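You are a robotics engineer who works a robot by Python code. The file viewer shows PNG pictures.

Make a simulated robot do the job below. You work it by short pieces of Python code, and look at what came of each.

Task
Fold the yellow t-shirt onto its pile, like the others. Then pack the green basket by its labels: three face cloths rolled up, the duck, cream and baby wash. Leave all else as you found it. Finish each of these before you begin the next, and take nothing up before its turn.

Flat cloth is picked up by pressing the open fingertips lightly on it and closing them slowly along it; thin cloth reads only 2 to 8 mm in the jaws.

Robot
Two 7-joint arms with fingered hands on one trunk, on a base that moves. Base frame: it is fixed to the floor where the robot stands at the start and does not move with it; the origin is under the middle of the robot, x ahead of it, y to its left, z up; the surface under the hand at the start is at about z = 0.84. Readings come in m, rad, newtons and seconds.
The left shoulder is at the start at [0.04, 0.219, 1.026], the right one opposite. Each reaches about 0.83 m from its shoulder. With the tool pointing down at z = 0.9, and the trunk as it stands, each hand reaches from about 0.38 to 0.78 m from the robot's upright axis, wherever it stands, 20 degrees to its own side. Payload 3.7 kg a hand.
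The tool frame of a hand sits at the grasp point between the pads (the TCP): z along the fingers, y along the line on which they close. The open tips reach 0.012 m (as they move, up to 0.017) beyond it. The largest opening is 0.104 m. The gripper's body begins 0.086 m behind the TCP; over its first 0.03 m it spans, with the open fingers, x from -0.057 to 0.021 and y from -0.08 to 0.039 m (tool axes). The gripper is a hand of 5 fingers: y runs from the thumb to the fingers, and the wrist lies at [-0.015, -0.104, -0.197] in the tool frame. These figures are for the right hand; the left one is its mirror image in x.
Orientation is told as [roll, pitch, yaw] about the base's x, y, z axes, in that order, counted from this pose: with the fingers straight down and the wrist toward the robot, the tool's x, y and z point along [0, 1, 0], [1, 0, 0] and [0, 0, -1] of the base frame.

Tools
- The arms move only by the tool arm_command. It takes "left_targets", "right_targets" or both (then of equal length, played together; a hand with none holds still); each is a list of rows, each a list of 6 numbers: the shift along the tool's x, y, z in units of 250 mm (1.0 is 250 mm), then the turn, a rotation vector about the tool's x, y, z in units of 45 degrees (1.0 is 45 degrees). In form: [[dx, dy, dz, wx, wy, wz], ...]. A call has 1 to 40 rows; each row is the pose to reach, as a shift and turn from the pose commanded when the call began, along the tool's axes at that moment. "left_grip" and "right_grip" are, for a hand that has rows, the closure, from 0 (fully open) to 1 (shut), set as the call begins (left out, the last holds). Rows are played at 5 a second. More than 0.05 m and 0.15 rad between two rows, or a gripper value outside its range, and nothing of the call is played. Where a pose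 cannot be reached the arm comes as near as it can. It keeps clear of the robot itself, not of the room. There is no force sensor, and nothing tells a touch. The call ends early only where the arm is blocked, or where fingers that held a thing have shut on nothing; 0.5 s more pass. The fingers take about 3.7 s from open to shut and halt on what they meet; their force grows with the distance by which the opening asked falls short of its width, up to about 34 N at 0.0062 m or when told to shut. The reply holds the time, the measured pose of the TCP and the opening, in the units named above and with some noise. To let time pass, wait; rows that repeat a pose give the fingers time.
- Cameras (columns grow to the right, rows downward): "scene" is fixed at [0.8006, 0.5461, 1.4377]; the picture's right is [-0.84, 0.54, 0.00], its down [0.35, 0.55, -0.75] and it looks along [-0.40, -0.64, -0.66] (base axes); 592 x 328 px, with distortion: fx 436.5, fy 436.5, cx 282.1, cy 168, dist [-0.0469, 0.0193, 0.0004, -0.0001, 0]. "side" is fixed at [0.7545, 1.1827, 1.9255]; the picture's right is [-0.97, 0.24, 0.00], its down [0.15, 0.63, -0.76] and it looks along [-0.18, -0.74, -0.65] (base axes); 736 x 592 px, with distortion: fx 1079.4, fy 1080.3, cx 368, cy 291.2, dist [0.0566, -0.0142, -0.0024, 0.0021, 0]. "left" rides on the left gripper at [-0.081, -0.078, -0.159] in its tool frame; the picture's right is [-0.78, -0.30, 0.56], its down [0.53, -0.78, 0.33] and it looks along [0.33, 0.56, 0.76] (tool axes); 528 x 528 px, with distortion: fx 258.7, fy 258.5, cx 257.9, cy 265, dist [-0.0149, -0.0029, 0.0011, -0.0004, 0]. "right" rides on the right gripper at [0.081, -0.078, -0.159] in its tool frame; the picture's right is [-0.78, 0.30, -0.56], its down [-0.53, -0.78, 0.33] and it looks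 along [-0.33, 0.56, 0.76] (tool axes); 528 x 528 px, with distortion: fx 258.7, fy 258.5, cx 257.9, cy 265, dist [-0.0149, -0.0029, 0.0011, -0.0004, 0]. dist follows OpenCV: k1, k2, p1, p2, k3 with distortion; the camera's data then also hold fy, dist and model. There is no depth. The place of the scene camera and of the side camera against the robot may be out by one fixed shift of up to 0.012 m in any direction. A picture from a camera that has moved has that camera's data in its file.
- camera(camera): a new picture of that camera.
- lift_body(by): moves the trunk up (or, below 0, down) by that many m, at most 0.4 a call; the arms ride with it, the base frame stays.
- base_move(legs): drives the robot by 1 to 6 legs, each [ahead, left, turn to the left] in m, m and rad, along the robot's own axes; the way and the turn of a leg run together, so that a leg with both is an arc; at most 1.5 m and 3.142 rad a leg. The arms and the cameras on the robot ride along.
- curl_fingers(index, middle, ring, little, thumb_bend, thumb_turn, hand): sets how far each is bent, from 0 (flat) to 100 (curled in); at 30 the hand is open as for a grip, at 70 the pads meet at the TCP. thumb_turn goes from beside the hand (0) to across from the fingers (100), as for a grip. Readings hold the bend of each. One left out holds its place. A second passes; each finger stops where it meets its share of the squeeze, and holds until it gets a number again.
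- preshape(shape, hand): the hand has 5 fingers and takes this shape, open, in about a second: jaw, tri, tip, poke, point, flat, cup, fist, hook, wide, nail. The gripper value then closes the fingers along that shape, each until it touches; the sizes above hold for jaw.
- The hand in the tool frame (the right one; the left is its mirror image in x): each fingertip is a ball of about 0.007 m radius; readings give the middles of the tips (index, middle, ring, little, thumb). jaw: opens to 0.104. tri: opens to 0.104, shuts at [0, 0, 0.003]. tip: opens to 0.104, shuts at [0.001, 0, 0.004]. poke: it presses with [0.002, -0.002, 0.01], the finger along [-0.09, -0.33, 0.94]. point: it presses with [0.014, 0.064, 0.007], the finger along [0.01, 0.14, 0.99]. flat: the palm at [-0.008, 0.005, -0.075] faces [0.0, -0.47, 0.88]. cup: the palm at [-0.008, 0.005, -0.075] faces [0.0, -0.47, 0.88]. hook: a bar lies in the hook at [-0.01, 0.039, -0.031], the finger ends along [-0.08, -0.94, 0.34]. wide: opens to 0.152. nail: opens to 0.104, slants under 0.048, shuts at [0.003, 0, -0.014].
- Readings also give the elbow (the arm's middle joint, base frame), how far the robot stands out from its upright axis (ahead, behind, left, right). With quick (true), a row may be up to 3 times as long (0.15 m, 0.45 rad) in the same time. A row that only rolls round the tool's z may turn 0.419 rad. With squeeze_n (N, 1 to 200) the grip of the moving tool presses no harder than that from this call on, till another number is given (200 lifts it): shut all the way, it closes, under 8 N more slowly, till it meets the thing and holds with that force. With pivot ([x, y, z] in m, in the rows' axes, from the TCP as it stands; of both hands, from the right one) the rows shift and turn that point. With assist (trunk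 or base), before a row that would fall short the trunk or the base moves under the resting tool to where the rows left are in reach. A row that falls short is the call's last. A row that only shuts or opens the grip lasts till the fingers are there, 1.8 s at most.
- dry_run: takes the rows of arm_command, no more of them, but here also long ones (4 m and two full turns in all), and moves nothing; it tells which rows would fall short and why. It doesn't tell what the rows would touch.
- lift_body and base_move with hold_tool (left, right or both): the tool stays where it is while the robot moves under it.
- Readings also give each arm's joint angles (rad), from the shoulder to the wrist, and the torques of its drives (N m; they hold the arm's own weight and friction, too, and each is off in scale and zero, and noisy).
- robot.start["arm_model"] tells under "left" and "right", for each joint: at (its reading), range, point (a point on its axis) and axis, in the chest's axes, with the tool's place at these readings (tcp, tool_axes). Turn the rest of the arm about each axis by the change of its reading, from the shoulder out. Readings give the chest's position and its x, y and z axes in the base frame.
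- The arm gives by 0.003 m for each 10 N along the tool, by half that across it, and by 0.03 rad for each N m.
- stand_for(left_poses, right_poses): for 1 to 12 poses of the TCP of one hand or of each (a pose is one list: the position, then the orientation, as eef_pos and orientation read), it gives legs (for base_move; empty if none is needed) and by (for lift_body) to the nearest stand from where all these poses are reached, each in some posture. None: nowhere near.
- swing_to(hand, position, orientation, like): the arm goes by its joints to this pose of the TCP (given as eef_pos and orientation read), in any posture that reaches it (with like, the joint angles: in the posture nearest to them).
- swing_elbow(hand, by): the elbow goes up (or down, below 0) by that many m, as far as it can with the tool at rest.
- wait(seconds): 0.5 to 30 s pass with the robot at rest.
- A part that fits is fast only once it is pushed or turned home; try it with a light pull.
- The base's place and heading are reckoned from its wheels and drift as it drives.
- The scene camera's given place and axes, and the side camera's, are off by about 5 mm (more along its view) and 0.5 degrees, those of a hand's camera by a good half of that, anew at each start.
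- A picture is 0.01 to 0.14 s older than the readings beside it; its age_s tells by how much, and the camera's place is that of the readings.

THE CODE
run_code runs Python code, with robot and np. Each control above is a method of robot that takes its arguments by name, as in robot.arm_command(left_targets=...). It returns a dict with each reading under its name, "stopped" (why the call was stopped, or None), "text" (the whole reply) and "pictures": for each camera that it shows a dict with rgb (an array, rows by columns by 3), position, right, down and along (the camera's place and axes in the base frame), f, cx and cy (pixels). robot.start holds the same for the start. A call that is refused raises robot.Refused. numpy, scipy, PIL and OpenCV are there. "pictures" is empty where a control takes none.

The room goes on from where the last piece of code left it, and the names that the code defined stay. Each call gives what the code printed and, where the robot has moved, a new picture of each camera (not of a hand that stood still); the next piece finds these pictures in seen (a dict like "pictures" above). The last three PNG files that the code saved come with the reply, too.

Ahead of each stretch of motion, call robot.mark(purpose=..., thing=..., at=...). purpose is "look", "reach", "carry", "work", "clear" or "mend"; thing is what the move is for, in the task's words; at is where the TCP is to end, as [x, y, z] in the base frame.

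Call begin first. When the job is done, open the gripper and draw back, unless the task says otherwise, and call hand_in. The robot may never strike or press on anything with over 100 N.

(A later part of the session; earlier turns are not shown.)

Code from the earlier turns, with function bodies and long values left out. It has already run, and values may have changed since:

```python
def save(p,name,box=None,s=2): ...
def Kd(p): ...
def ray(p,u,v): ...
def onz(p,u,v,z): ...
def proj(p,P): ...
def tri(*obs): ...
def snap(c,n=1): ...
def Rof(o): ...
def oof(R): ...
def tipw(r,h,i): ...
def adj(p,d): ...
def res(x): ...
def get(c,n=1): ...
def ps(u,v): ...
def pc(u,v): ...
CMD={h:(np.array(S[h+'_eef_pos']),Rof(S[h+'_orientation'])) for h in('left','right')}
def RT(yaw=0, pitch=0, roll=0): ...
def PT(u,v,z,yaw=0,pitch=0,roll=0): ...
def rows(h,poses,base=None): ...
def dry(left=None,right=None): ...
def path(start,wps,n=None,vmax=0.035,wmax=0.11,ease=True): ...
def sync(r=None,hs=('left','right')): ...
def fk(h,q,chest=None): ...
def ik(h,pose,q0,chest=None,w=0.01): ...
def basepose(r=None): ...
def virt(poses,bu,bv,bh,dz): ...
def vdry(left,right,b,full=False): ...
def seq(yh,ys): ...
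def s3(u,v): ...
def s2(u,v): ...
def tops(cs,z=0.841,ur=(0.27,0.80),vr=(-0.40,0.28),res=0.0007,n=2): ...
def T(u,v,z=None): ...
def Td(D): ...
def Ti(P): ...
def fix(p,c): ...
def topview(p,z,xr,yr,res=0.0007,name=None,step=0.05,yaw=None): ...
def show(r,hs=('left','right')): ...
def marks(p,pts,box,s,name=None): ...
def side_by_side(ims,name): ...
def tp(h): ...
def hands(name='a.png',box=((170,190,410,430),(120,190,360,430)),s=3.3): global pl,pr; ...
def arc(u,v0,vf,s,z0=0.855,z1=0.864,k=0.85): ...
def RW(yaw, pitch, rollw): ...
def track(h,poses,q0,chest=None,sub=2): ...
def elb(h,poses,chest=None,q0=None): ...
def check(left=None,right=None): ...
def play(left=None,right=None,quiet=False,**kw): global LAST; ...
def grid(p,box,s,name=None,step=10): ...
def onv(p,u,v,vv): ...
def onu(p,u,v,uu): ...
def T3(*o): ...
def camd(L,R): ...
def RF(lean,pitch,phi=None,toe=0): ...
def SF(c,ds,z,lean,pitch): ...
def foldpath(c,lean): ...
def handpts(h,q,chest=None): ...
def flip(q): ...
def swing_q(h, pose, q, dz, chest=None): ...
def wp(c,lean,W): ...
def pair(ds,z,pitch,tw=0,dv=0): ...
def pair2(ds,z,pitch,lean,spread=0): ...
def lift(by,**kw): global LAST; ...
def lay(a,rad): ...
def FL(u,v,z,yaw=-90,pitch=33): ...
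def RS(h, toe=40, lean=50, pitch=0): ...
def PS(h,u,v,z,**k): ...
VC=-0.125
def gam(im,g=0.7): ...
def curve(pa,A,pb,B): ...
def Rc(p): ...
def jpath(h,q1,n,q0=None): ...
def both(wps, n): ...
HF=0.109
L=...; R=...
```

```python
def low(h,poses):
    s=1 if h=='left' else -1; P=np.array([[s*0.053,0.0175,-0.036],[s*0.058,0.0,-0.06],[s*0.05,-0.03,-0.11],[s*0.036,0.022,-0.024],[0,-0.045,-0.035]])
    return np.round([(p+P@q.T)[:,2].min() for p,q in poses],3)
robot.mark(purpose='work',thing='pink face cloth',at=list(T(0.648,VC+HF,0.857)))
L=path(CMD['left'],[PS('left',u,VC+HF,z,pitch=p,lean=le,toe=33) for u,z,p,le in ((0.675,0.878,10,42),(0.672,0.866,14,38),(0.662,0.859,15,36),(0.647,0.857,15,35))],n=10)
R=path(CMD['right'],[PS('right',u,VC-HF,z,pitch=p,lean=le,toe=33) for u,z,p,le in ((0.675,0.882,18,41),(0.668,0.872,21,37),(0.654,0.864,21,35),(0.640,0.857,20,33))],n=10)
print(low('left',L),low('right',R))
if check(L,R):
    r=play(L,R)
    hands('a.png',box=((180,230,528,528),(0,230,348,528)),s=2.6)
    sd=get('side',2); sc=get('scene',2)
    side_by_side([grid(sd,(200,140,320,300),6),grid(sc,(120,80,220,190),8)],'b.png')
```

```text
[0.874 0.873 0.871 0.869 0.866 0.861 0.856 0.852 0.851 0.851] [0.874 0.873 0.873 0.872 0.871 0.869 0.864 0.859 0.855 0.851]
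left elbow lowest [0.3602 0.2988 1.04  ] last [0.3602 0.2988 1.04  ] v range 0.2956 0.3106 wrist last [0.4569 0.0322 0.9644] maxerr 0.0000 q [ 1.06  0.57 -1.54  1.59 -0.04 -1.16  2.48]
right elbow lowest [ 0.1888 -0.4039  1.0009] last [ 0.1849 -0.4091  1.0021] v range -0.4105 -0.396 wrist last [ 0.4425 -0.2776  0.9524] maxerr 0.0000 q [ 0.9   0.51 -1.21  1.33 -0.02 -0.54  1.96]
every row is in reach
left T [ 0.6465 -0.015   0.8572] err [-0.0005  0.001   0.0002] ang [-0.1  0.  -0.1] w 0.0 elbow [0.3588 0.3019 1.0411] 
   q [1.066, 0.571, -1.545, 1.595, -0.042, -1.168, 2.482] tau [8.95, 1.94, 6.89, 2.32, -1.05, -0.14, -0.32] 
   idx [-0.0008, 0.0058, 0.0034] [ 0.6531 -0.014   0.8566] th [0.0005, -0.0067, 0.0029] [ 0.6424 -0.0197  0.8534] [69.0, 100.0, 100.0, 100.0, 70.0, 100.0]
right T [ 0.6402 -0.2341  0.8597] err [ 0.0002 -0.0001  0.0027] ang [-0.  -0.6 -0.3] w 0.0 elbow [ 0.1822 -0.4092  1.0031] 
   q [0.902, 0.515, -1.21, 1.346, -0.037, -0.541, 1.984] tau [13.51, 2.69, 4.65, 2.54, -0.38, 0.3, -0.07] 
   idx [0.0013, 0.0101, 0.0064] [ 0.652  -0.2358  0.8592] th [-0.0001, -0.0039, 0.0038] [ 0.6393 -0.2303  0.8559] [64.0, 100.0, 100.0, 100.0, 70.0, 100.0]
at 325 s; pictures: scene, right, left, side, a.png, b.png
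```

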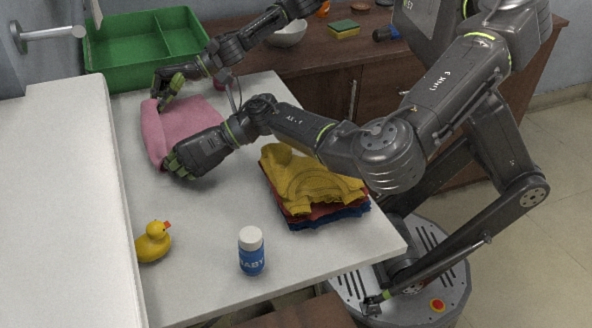

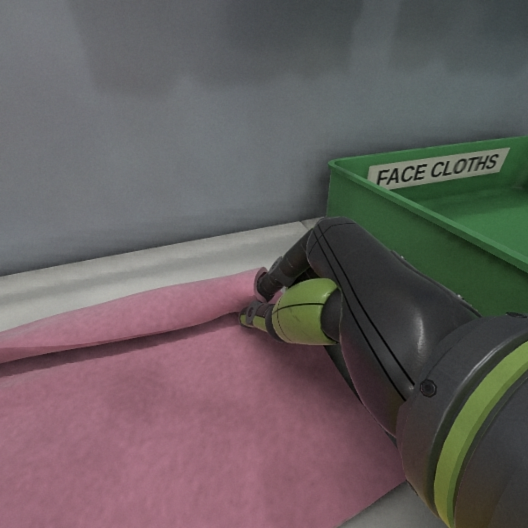

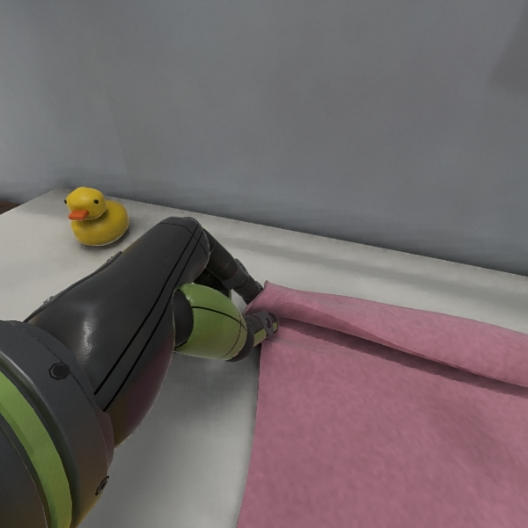

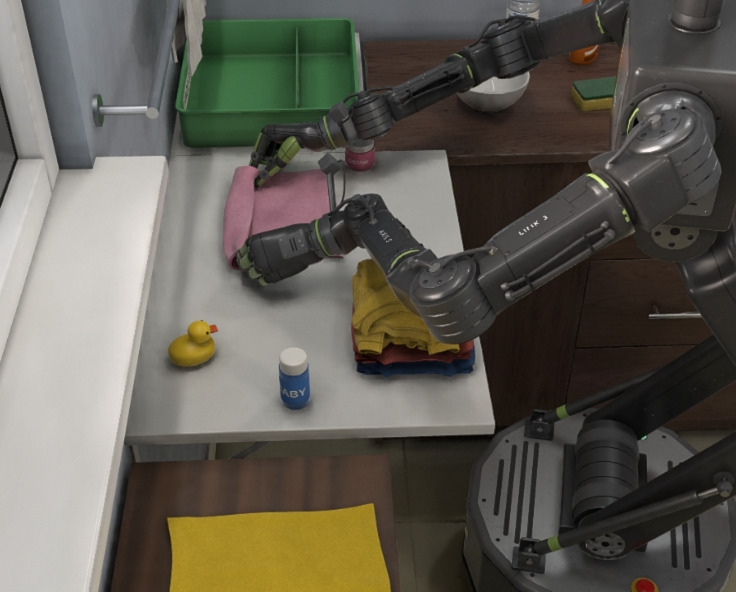

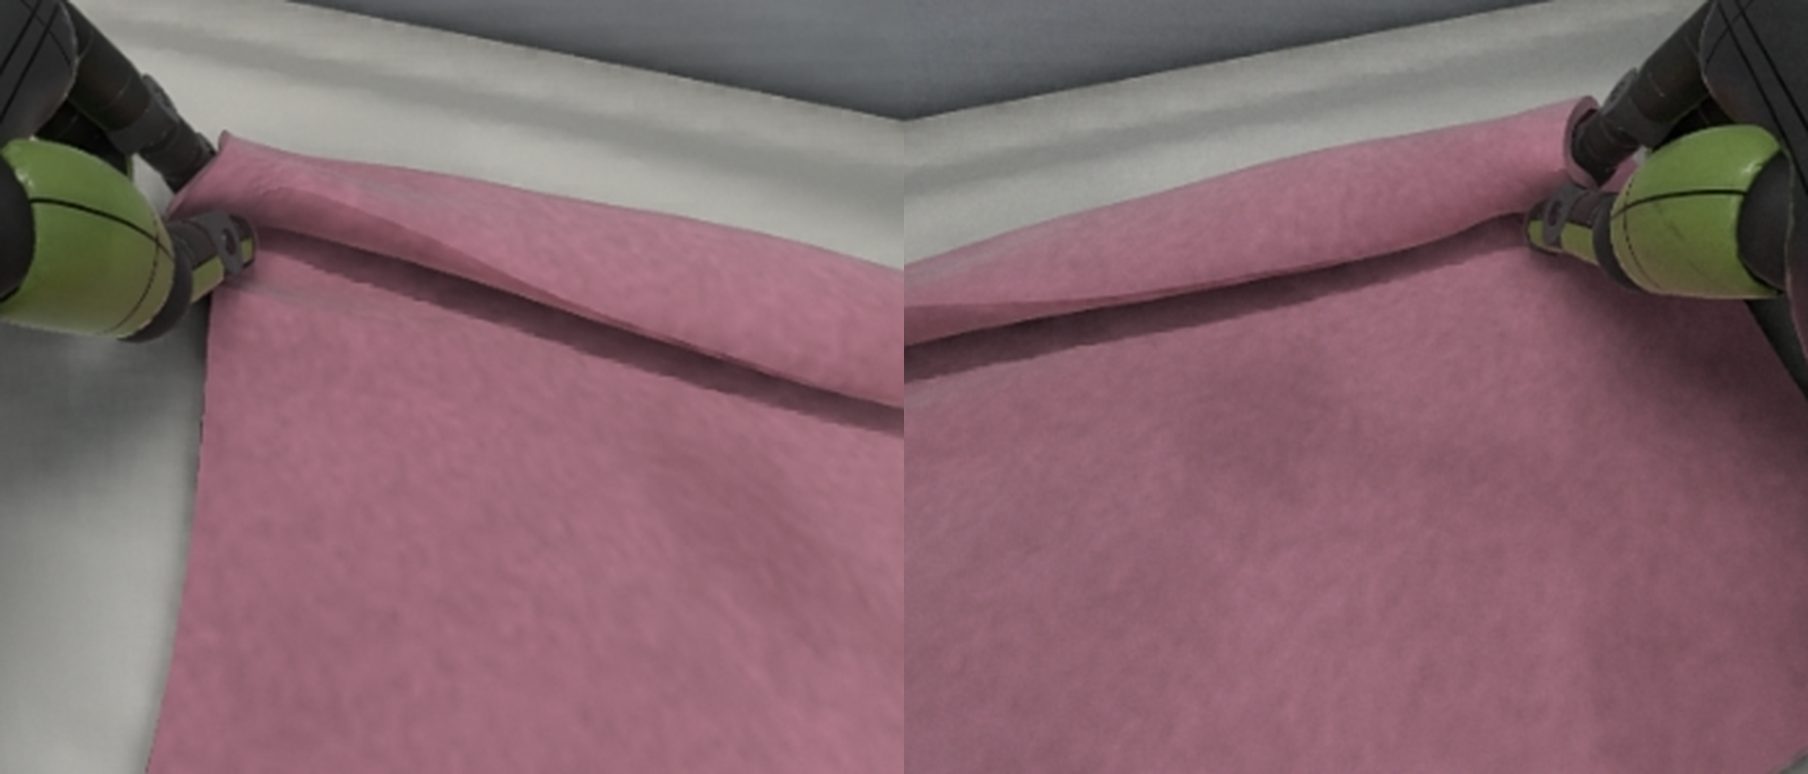

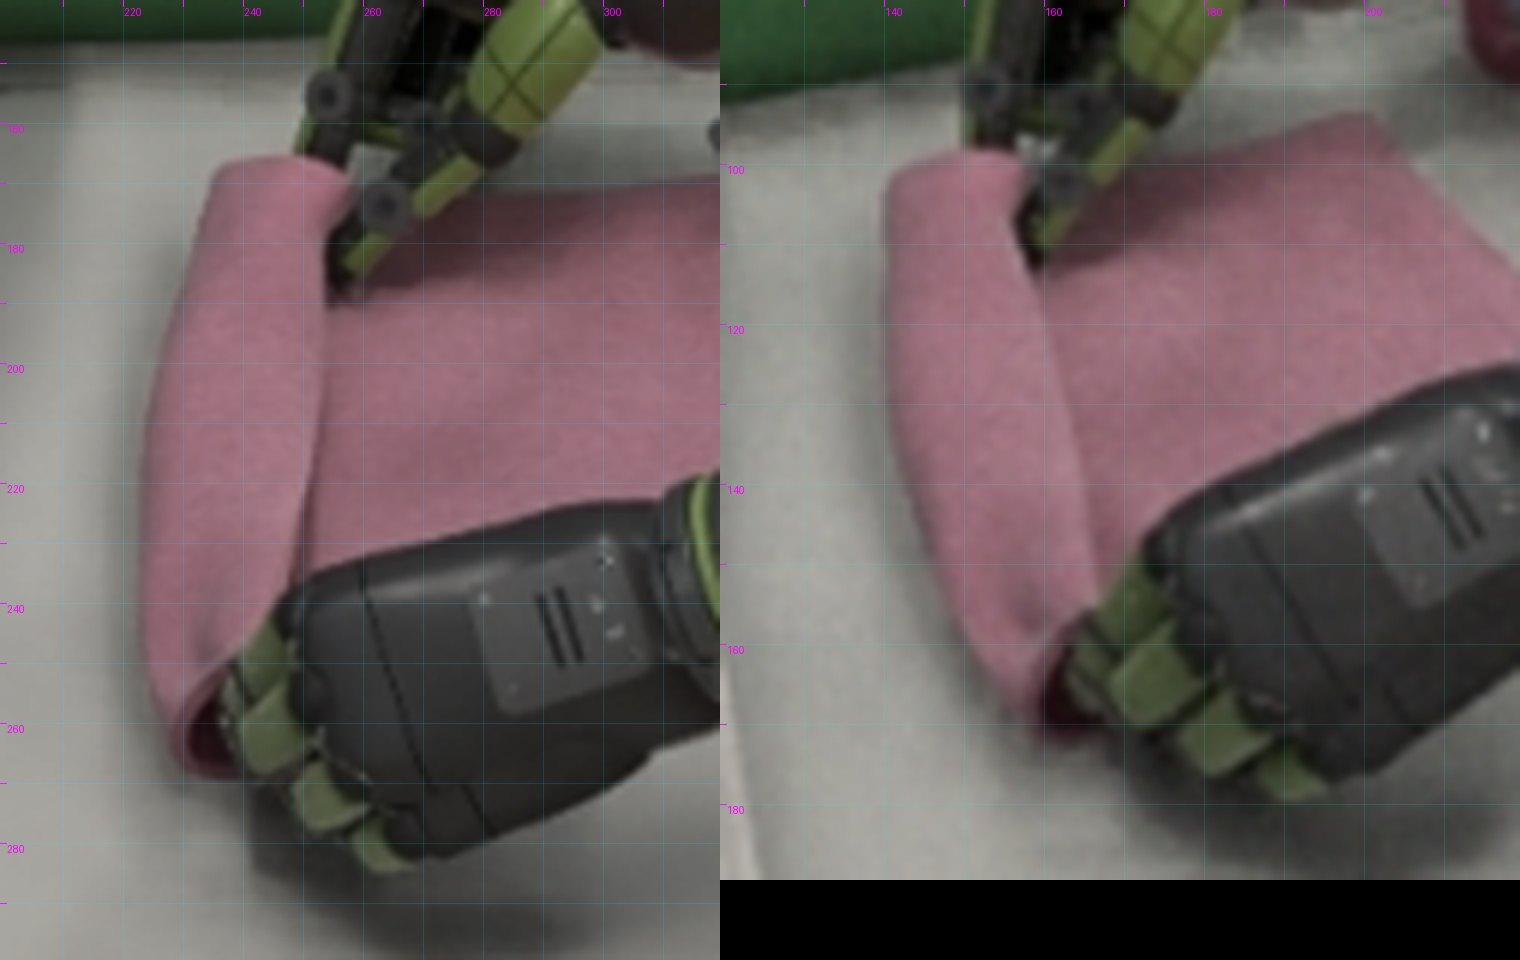

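```python
robot.mark(purpose='clear',thing='pink face cloth',at=list(T(0.60,0.03,0.94)))
L=path(CMD['left'],[PS('left',0.646,VC+HF,0.861,pitch=9,lean=35,toe=33)],n=4,ease=False)
R=path(CMD['right'],[PS('right',0.640,VC-HF,0.8605,pitch=11,lean=33,toe=33)],n=4,ease=False)
r=play(L,R,left_grip=0.80,right_grip=0.80)
if r['left_width']>0.014 and r['right_width']>0.014:
    L=path(CMD['left'],[PS('left',0.641,VC+HF+0.032,0.866,pitch=8,lean=35,toe=33),PS('left',0.63,VC+HF+0.045,0.895,pitch=8,lean=28,toe=25),PT(0.585,0.0,0.945,0,12,-15)],n=11)
    R=path(CMD['right'],[PS('right',0.635,VC-HF-0.032,0.866,pitch=8,lean=33,toe=33),PS('right',0.625,VC-HF-0.040,0.90,pitch=8,lean=26,toe=25),PT(0.585,2*VC,0.945,0,12,15)],n=11)
    if check(L,R):
        r=play(L,R)
        sd=get('side',2); sc=get('scene',2)
        side_by_side([grid(sd,(200,140,360,300),5.5),grid(sc,(120,80,250,190),7)],'b.png')
        o=tops(['right','left'],z=0.858,ur=(0.44,0.74),vr=(-0.32,0.06),res=0.0005)
```

```text
left T [ 0.6458 -0.0149  0.8618] err [-0.0002  0.0011  0.0008] ang [ 0.   0.1 -0.1] w 0.0192 elbow [0.3636 0.3029 1.052 ] 
   q [1.107, 0.578, -1.515, 1.602, 0.127, -1.166, 2.386] tau [9.15, 1.04, 7.13, 2.15, -1.26, 0.09, -0.25] 
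   idx [-0.0011, 0.0101, 0.0008] [ 0.6549 -0.0105  0.8632] th [-0.0012, -0.0074, -0.0008] [ 0.6398 -0.0194  0.8622] [70.0, 95.0, 97.0, 98.0, 65.0, 100.0]
right T [ 0.6395 -0.2348  0.8626] err [-0.0005 -0.0008  0.0021] ang [-0.  -0.2  0. ] w 0.0222 elbow [ 0.2018 -0.4176  1.039 ] 
   q [1.056, 0.527, -1.344, 1.333, 0.33, -0.621, 1.813] tau [15.0, 0.72, 5.66, 2.37, -0.59, 0.63, 0.09] 
   idx [0.0018, 0.008, -0.0002] [ 0.6466 -0.238   0.8652] th [0.0014, -0.0067, -0.0013] [ 0.6339 -0.2308  0.8634] [71.0, 95.0, 97.0, 98.0, 64.0, 100.0]
left elbow lowest [0.3594 0.3192 1.0555] last [0.3696 0.3474 1.139 ] v range 0.3192 0.3565 wrist last [0.4441 0.0655 1.1058] maxerr 0.0000 q [ 1.43  0.76 -1.62  1.9   0.56 -1.15  1.69]
right elbow lowest [ 0.2026 -0.4266  1.0488] last [ 0.196  -0.4666  1.1479] v range -0.4666 -0.4266 wrist last [ 0.444  -0.3155  1.1058] maxerr 0.0000 q [ 1.47  0.71 -1.65  1.54  1.03 -0.63  0.95]
every row is in reach
left T [0.5839 0.0011 0.9456] err [-0.0011  0.0011  0.0006] ang [-0.1  0.1  0.1] w 0.0207 elbow [0.3676 0.3505 1.1398] 
   q [1.438, 0.759, -1.621, 1.916, 0.562, -1.159, 1.691] tau [9.02, 1.41, 8.31, 0.86, -0.93, 0.24, -0.31] 
   idx [-0.0003, 0.0166, 0.0041] [ 6.010e-01 -3.000e-04  9.452e-01] th [0.0004, -0.0182, 0.0036] [5.669e-01 5.000e-04 9.383e-01] [61.0, 93.0, 95.0, 96.0, 62.0, 100.0]
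right T [ 0.5844 -0.2511  0.9458] err [-0.0006 -0.0011  0.0008] ang [-0.3 -0.3 -0. ] w 0.0181 elbow [ 0.1913 -0.4674  1.1459] 
   q [1.463, 0.721, -1.62, 1.555, 1.018, -0.641, 0.941] tau [15.63, 0.41, 6.31, -0.09, -0.21, 0.82, 0.03] 
   idx [-0.0002, 0.0169, 0.0037] [ 0.6016 -0.2503  0.9459] th [0.0001, -0.0184, 0.0032] [ 0.567  -0.2502  0.9389] [61.0, 93.0, 95.0, 96.0, 63.0, 100.0]
at 329 s; pictures: scene, right, left, side, b.png, top_right.png, top_left.png
```

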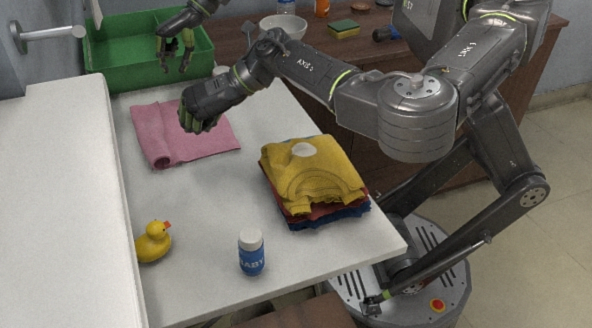

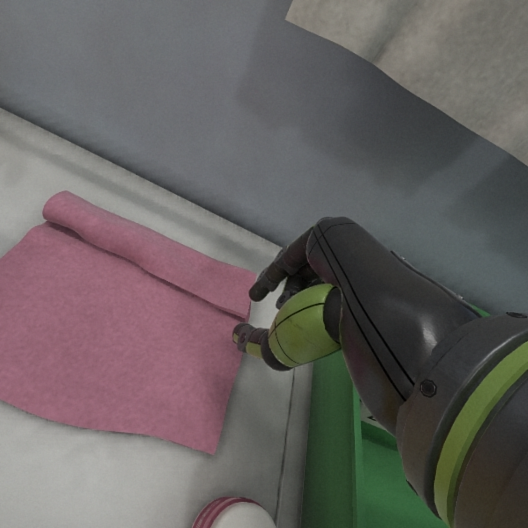

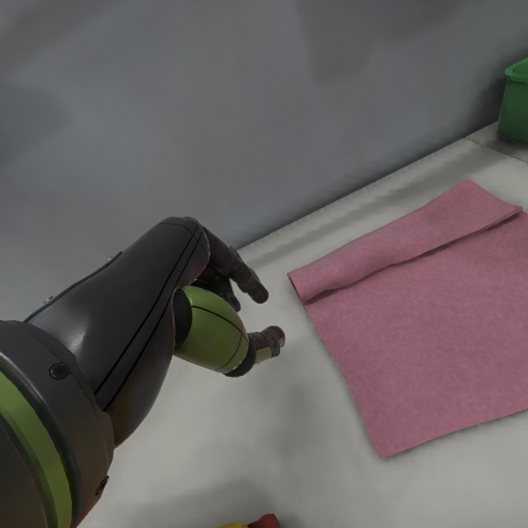

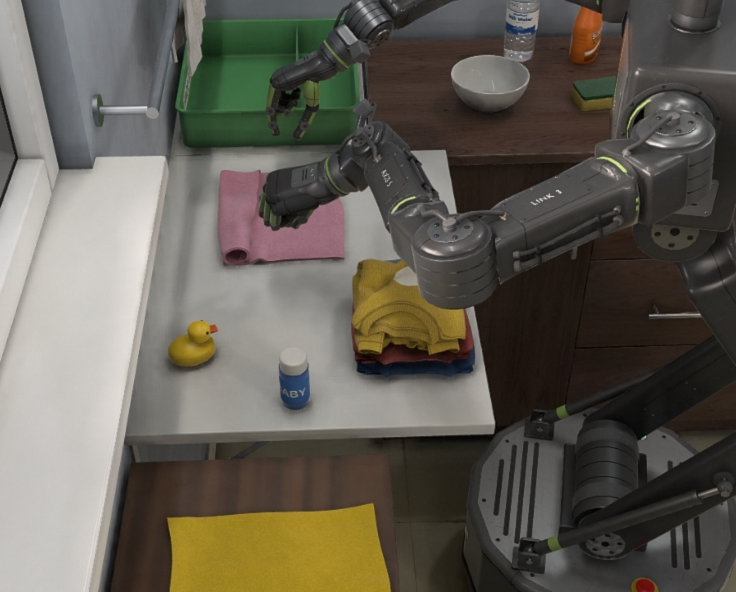

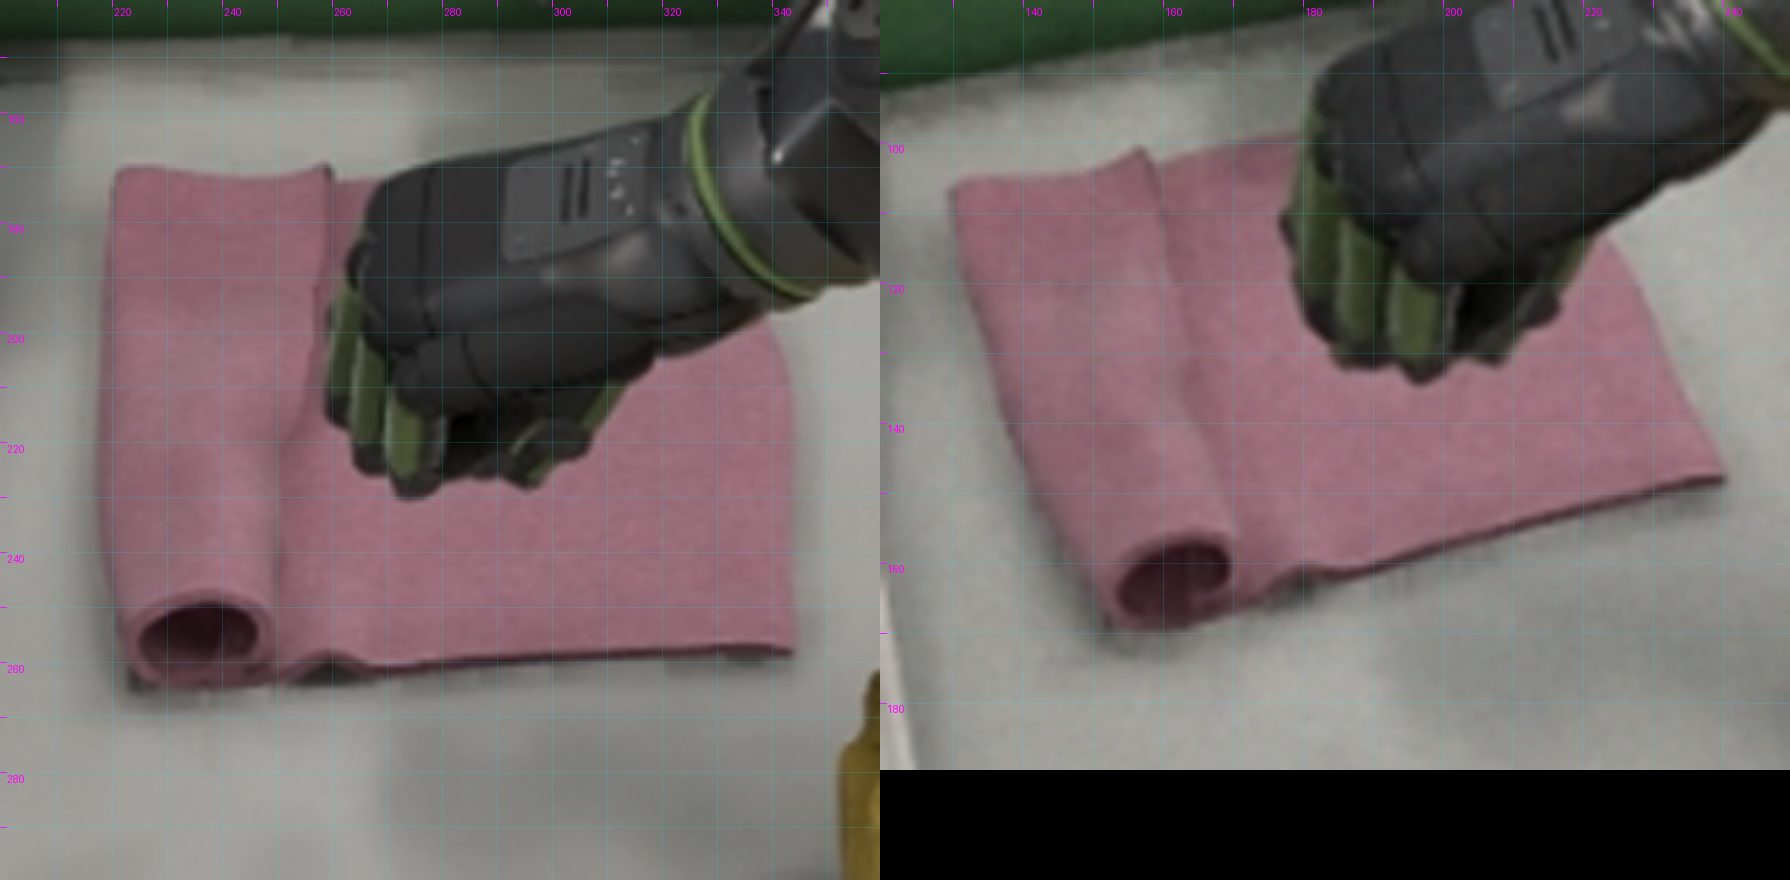

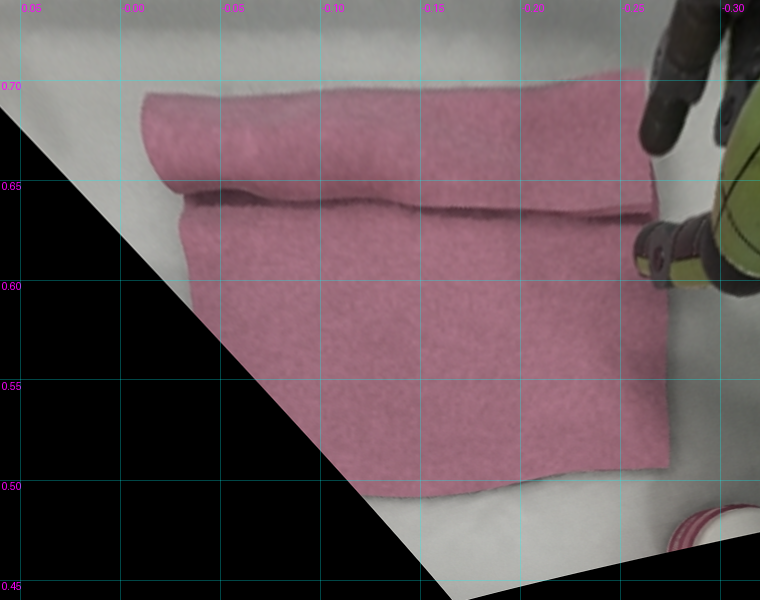

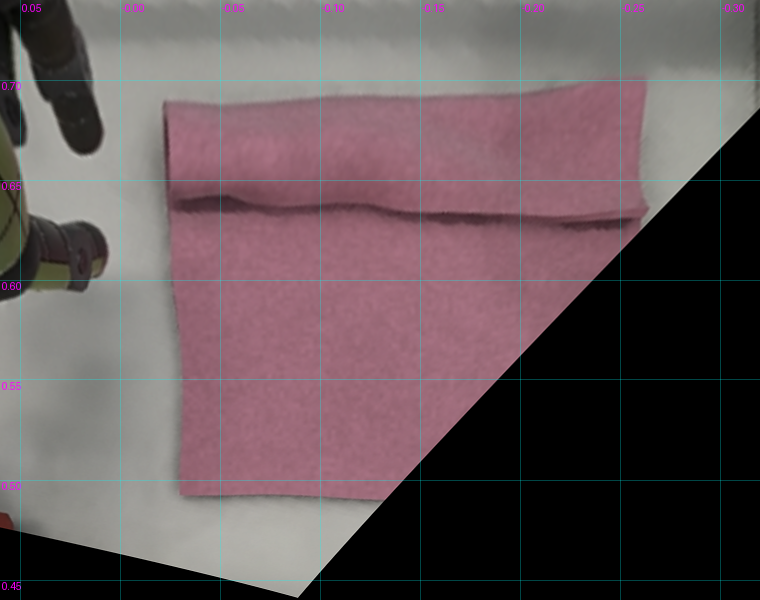

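```python
pl=get('left',3); pr=get('right',3); sd=get('side',3); sc=get('scene',3)
side_by_side([gam(grid(pl,(380,165,528,285),6.3)),gam(grid(pr,(120,215,270,335),6.3))],'a.png')
print('corner',T3((sd,259.3,169.7),(sc,157,100.7),(pl,522.5,207)))
print('fold end',T3((sd,221.5,170.5),(sc,130,106),(pl,471,180)))
print('left tube: top',onv(sd,238,247.5,-0.022),'far',onv(sd,222.5,256,-0.022),'near',onv(sd,249,255,-0.022),'bottom',onv(sd,236,264,-0.022))
```

```text
corner (array([ 0.6367, -0.2675,  0.8543]), [0.0001, 0.0001, 0.0])
fold end (array([ 0.7023, -0.2677,  0.8536]), [0.0004, 0.0002, 0.0006])
left tube: top [ 0.6595 -0.022   0.8756] far [ 0.6851 -0.022   0.8593] near [ 0.6435 -0.022   0.8601] bottom [ 0.6653 -0.022   0.8425]
at 329 s; pictures: a.png
```

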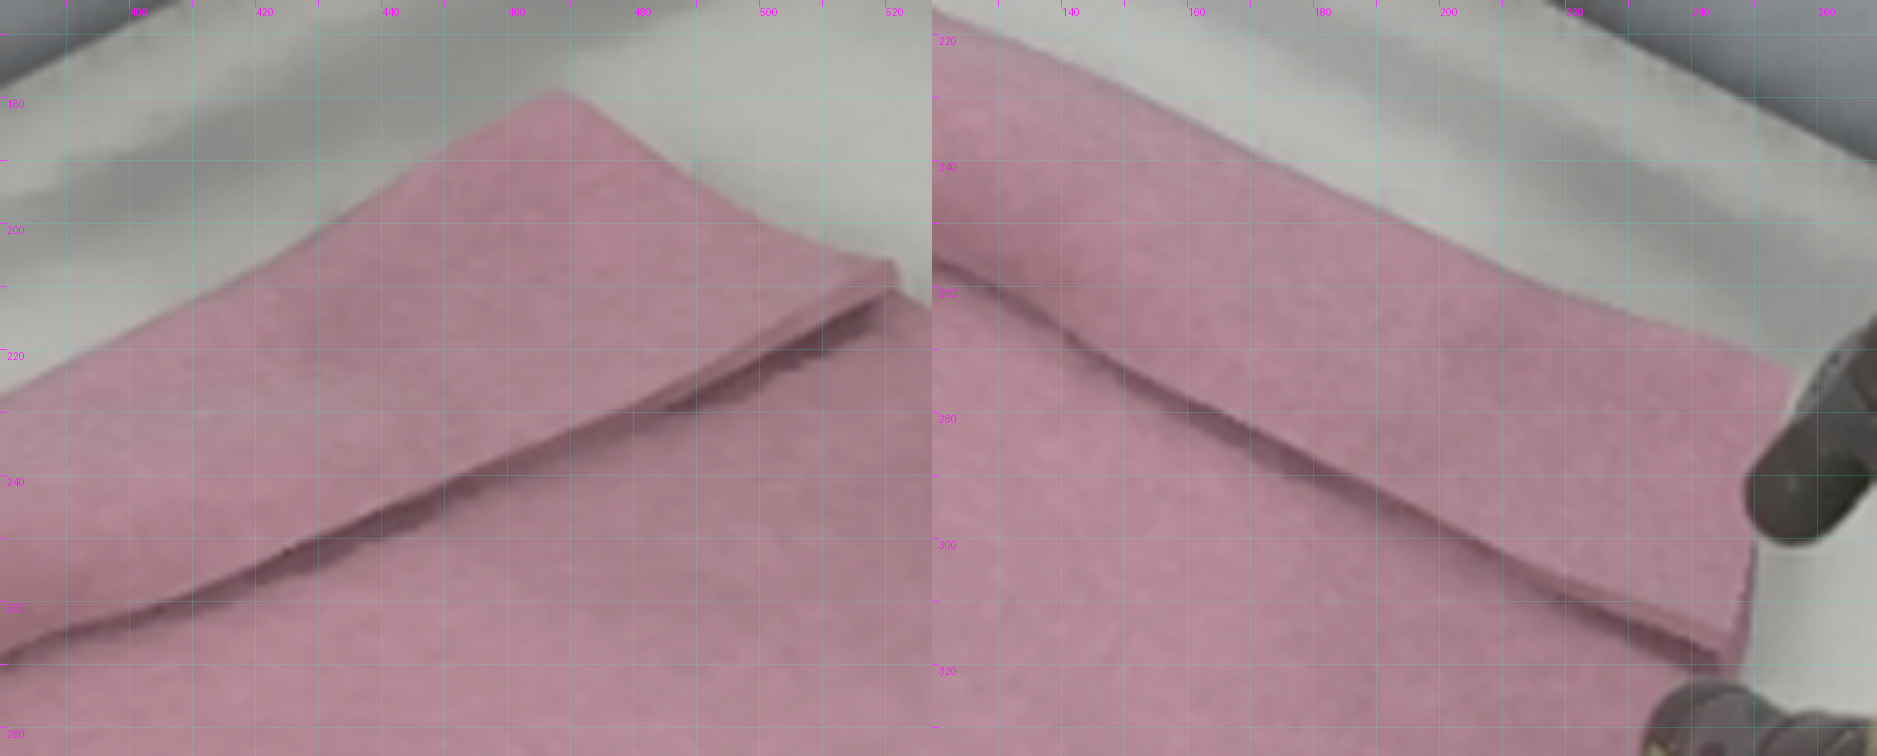

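```python
robot.mark(purpose='mend',thing='pink face cloth',at=list(T(0.680,-0.222,0.861)))
R=path(CMD['right'],[PT(0.665,-0.226,0.905,0,3,6),PT(0.680,-0.222,0.88,0,0,5),PT(0.680,-0.222,0.8595,0,0,5)],n=9)
if check(None,R):
    r=robot.curl_fingers(hand='right',index=50,middle=50,ring=50,little=50,thumb_bend=35,thumb_turn=98); LAST=r
    r=play(None,R)
    print([np.round(Ti(tipw(r,'right',i)),4).tolist() for i in range(5)])
    pl=get('left',2); pr=get('right',2)
    side_by_side([gam(grid(pl,(380,145,528,285),6)),gam(grid(pr,(130,220,330,420),4.5))],'a.png')
```

```text
right elbow lowest [ 0.2927 -0.3062  1.1131] last [ 0.2927 -0.3062  1.1131] v range -0.4536 -0.3062 wrist last [ 0.5755 -0.2541  1.0547] maxerr 0.0001 q [ 1.38  0.1  -1.63  0.57  1.41 -0.73  0.35]
every row is in reach
right T [ 0.6801 -0.223   0.8619] err [ 0.0001 -0.001   0.0024] ang [-0.1 -0.2 -0.2] w 0.0718 elbow [ 0.2892 -0.3141  1.115 ] 
   q [1.388, 0.134, -1.618, 0.625, 1.374, -0.737, 0.384] tau [18.86, 0.47, 3.18, -0.17, -0.14, 0.79, 0.07] 
   idx [0.0057, 0.0329, 0.0037] [ 0.713  -0.2171  0.8588] th [0.0031, -0.0538, 0.0023] [ 0.6263 -0.2195  0.8597] [50.0, 50.0, 50.0, 50.0, 35.0, 97.0]
[[0.713, -0.2171, 0.8588], [0.7131, -0.2341, 0.8565], [0.7141, -0.2501, 0.8586], [0.716, -0.2667, 0.8719], [0.6263, -0.2195, 0.8597]]
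at 333 s; pictures: scene, right, side, a.png
```

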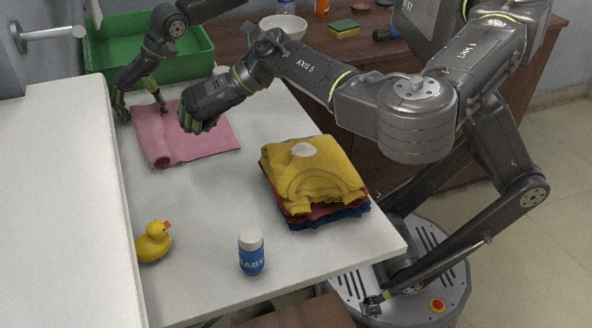

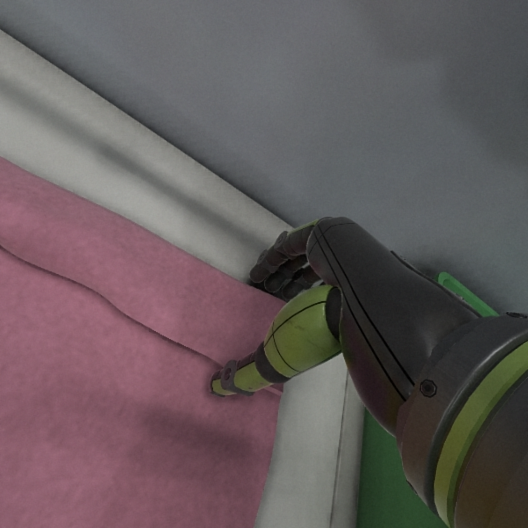

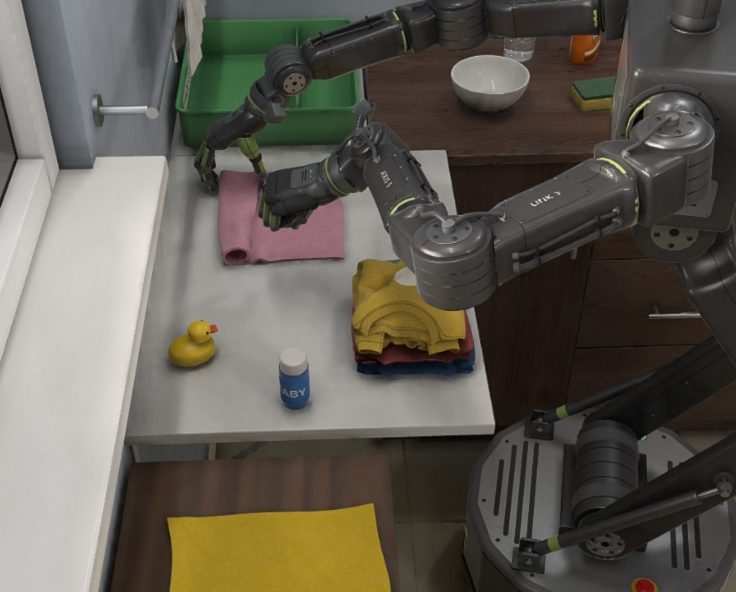

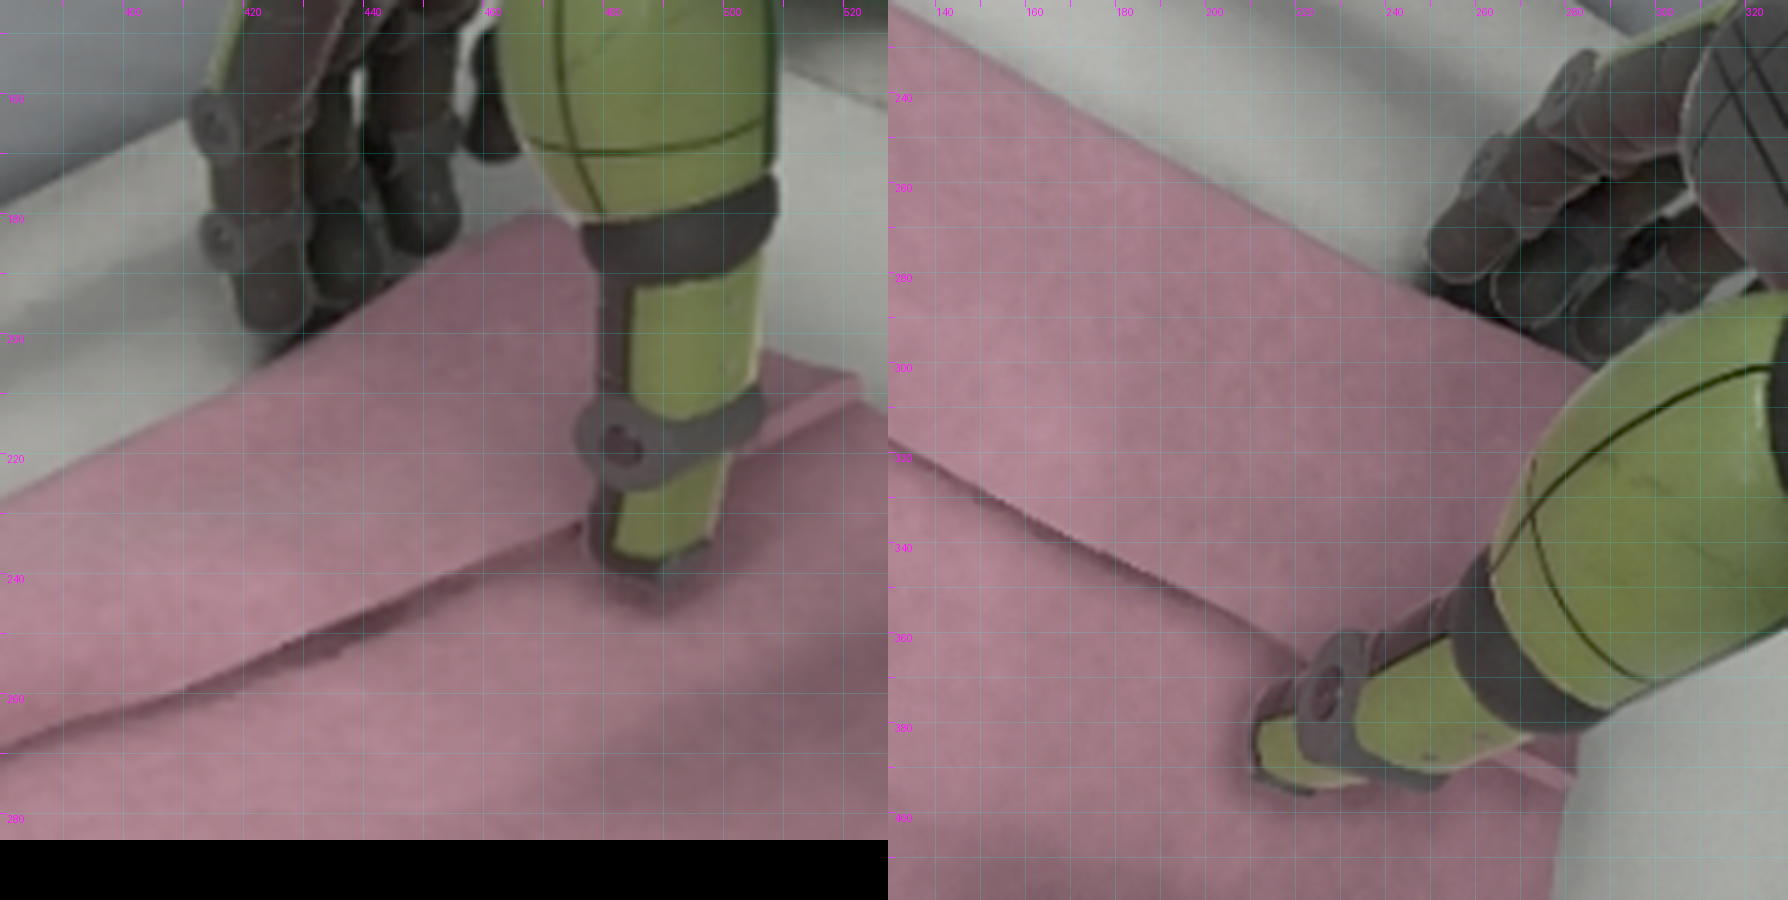

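```python
robot.mark(purpose='mend',thing='pink face cloth',at=list(T(0.678,-0.222,0.8595)))
r=play(None,[PT(0.678,-0.222,0.8572,0,0,5)],quiet=True)
r=robot.curl_fingers(hand='right',index=55,middle=55,ring=55,little=55,thumb_bend=60); LAST=r; show(r,['right'])
print([np.round(Ti(tipw(r,'right',i)),4).tolist() for i in range(5)])
pl=get('left',2); pr=get('right',2)
side_by_side([gam(grid(pl,(380,145,528,285),6)),gam(grid(pr,(130,220,330,420),4.5))],'a.png')
```

```text
right T [ 0.6777 -0.2227  0.8596] err [-0.0003 -0.0007  0.0024] ang [-0.1 -0.2 -0.2] w 0.034 elbow [ 0.2879 -0.3175  1.114 ] 
   q [1.386, 0.145, -1.623, 0.646, 1.363, -0.735, 0.401] tau [18.26, -0.32, 3.42, -0.24, -0.13, 0.89, 0.1] 
   idx [0.0062, 0.0277, 0.0042] [ 0.7054 -0.2162  0.8561] th [0.0032, -0.0222, 0.0054] [ 0.6555 -0.219   0.8544] [54.0, 55.0, 54.0, 55.0, 60.0, 99.0]
[[0.7054, -0.2162, 0.8561], [0.7049, -0.2337, 0.8564], [0.7055, -0.2495, 0.8564], [0.7062, -0.2655, 0.869], [0.6555, -0.219, 0.8544]]
at 335 s; pictures: scene, right, side, a.png
```

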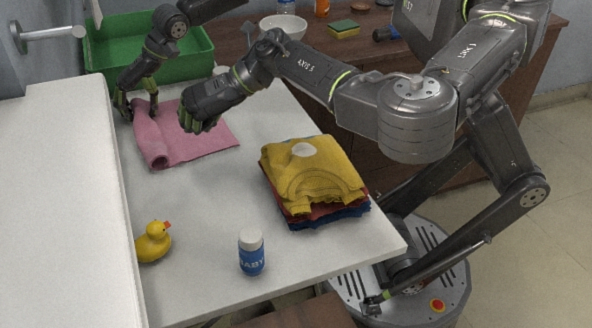

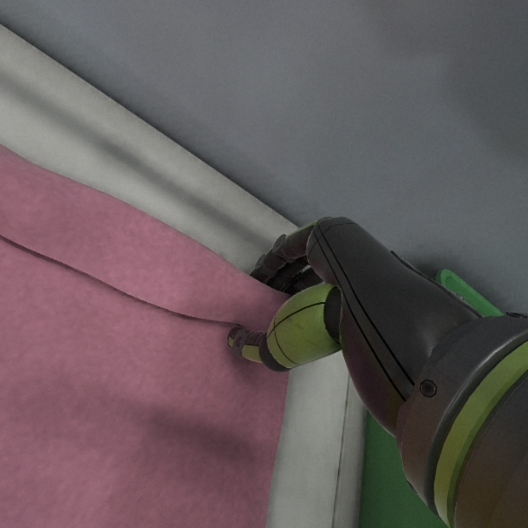

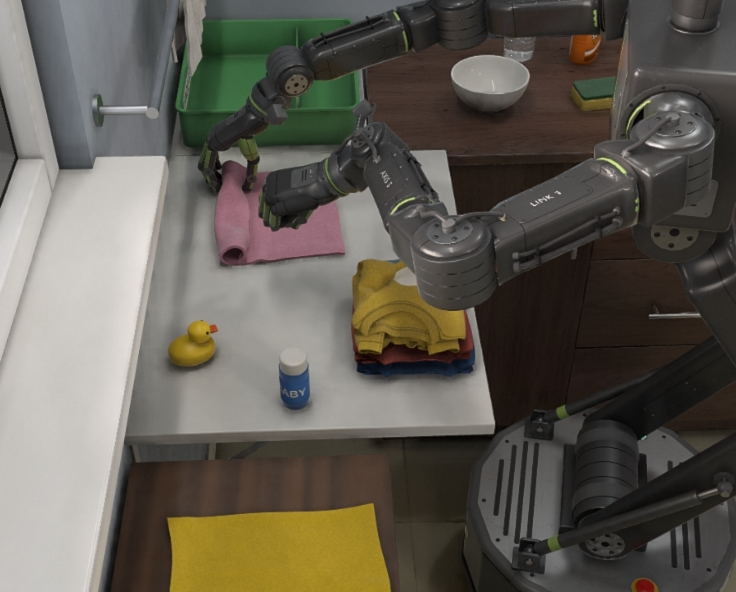

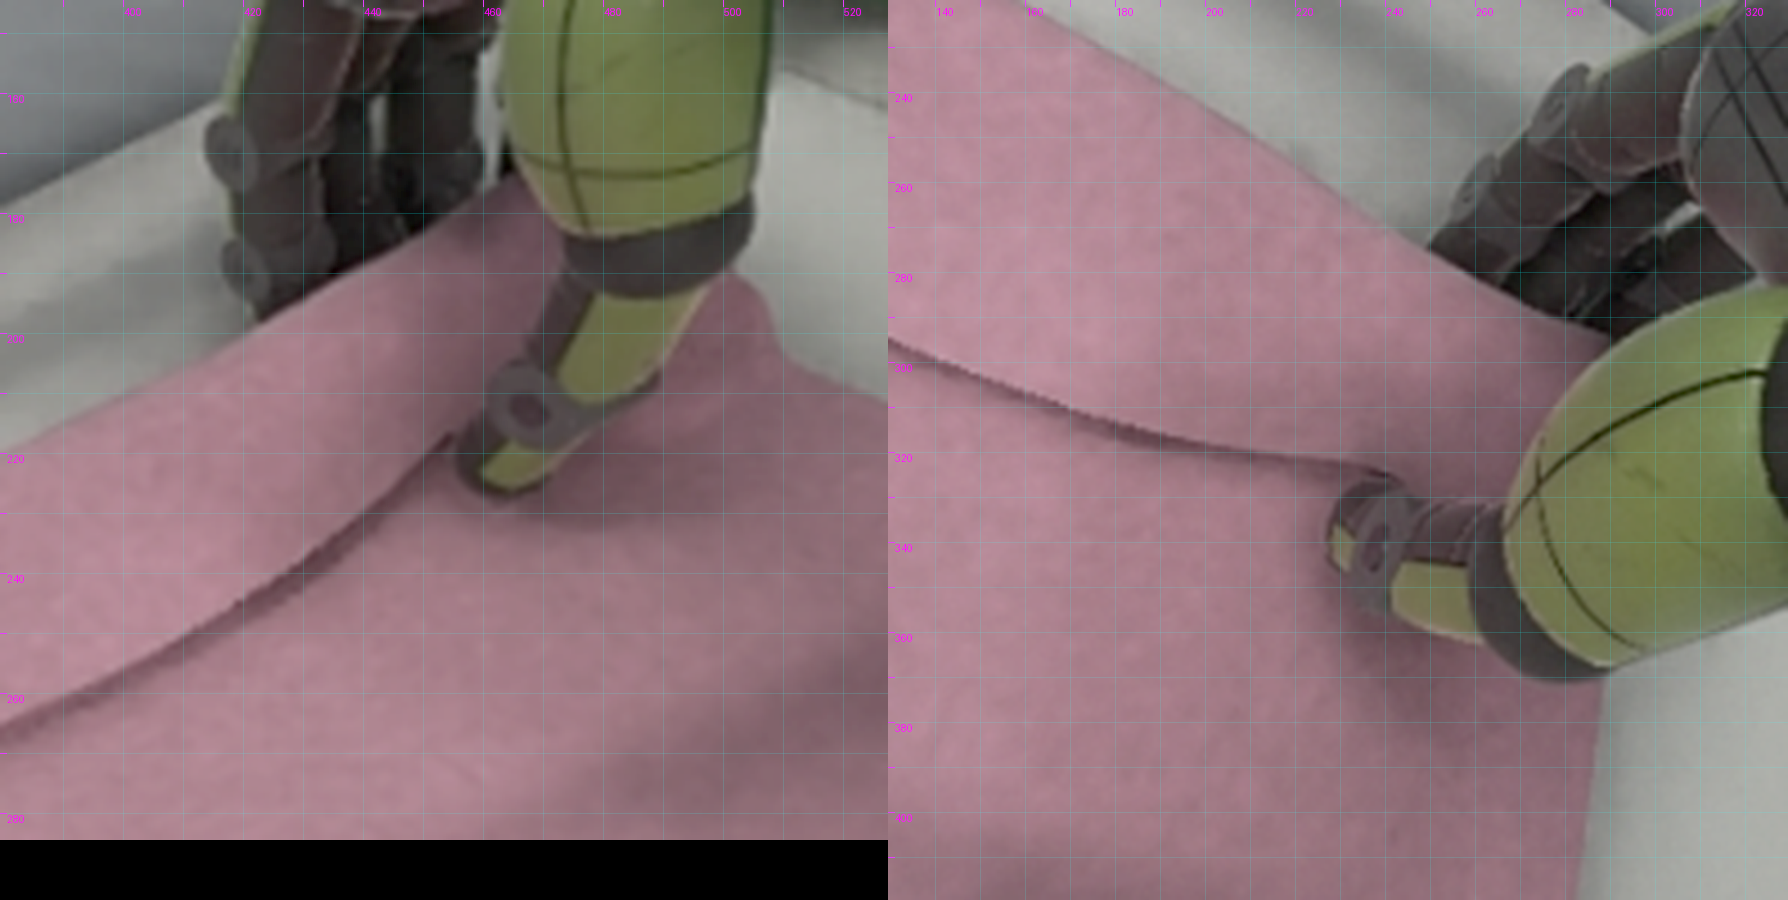

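```python
sd=get('side',3); sc=get('scene',3)
side_by_side([gam(grid(sd,(195,140,285,280),7)),gam(grid(sc,(110,80,200,180),9))],'b.png')
```

```text
at 335 s; pictures: b.png
```

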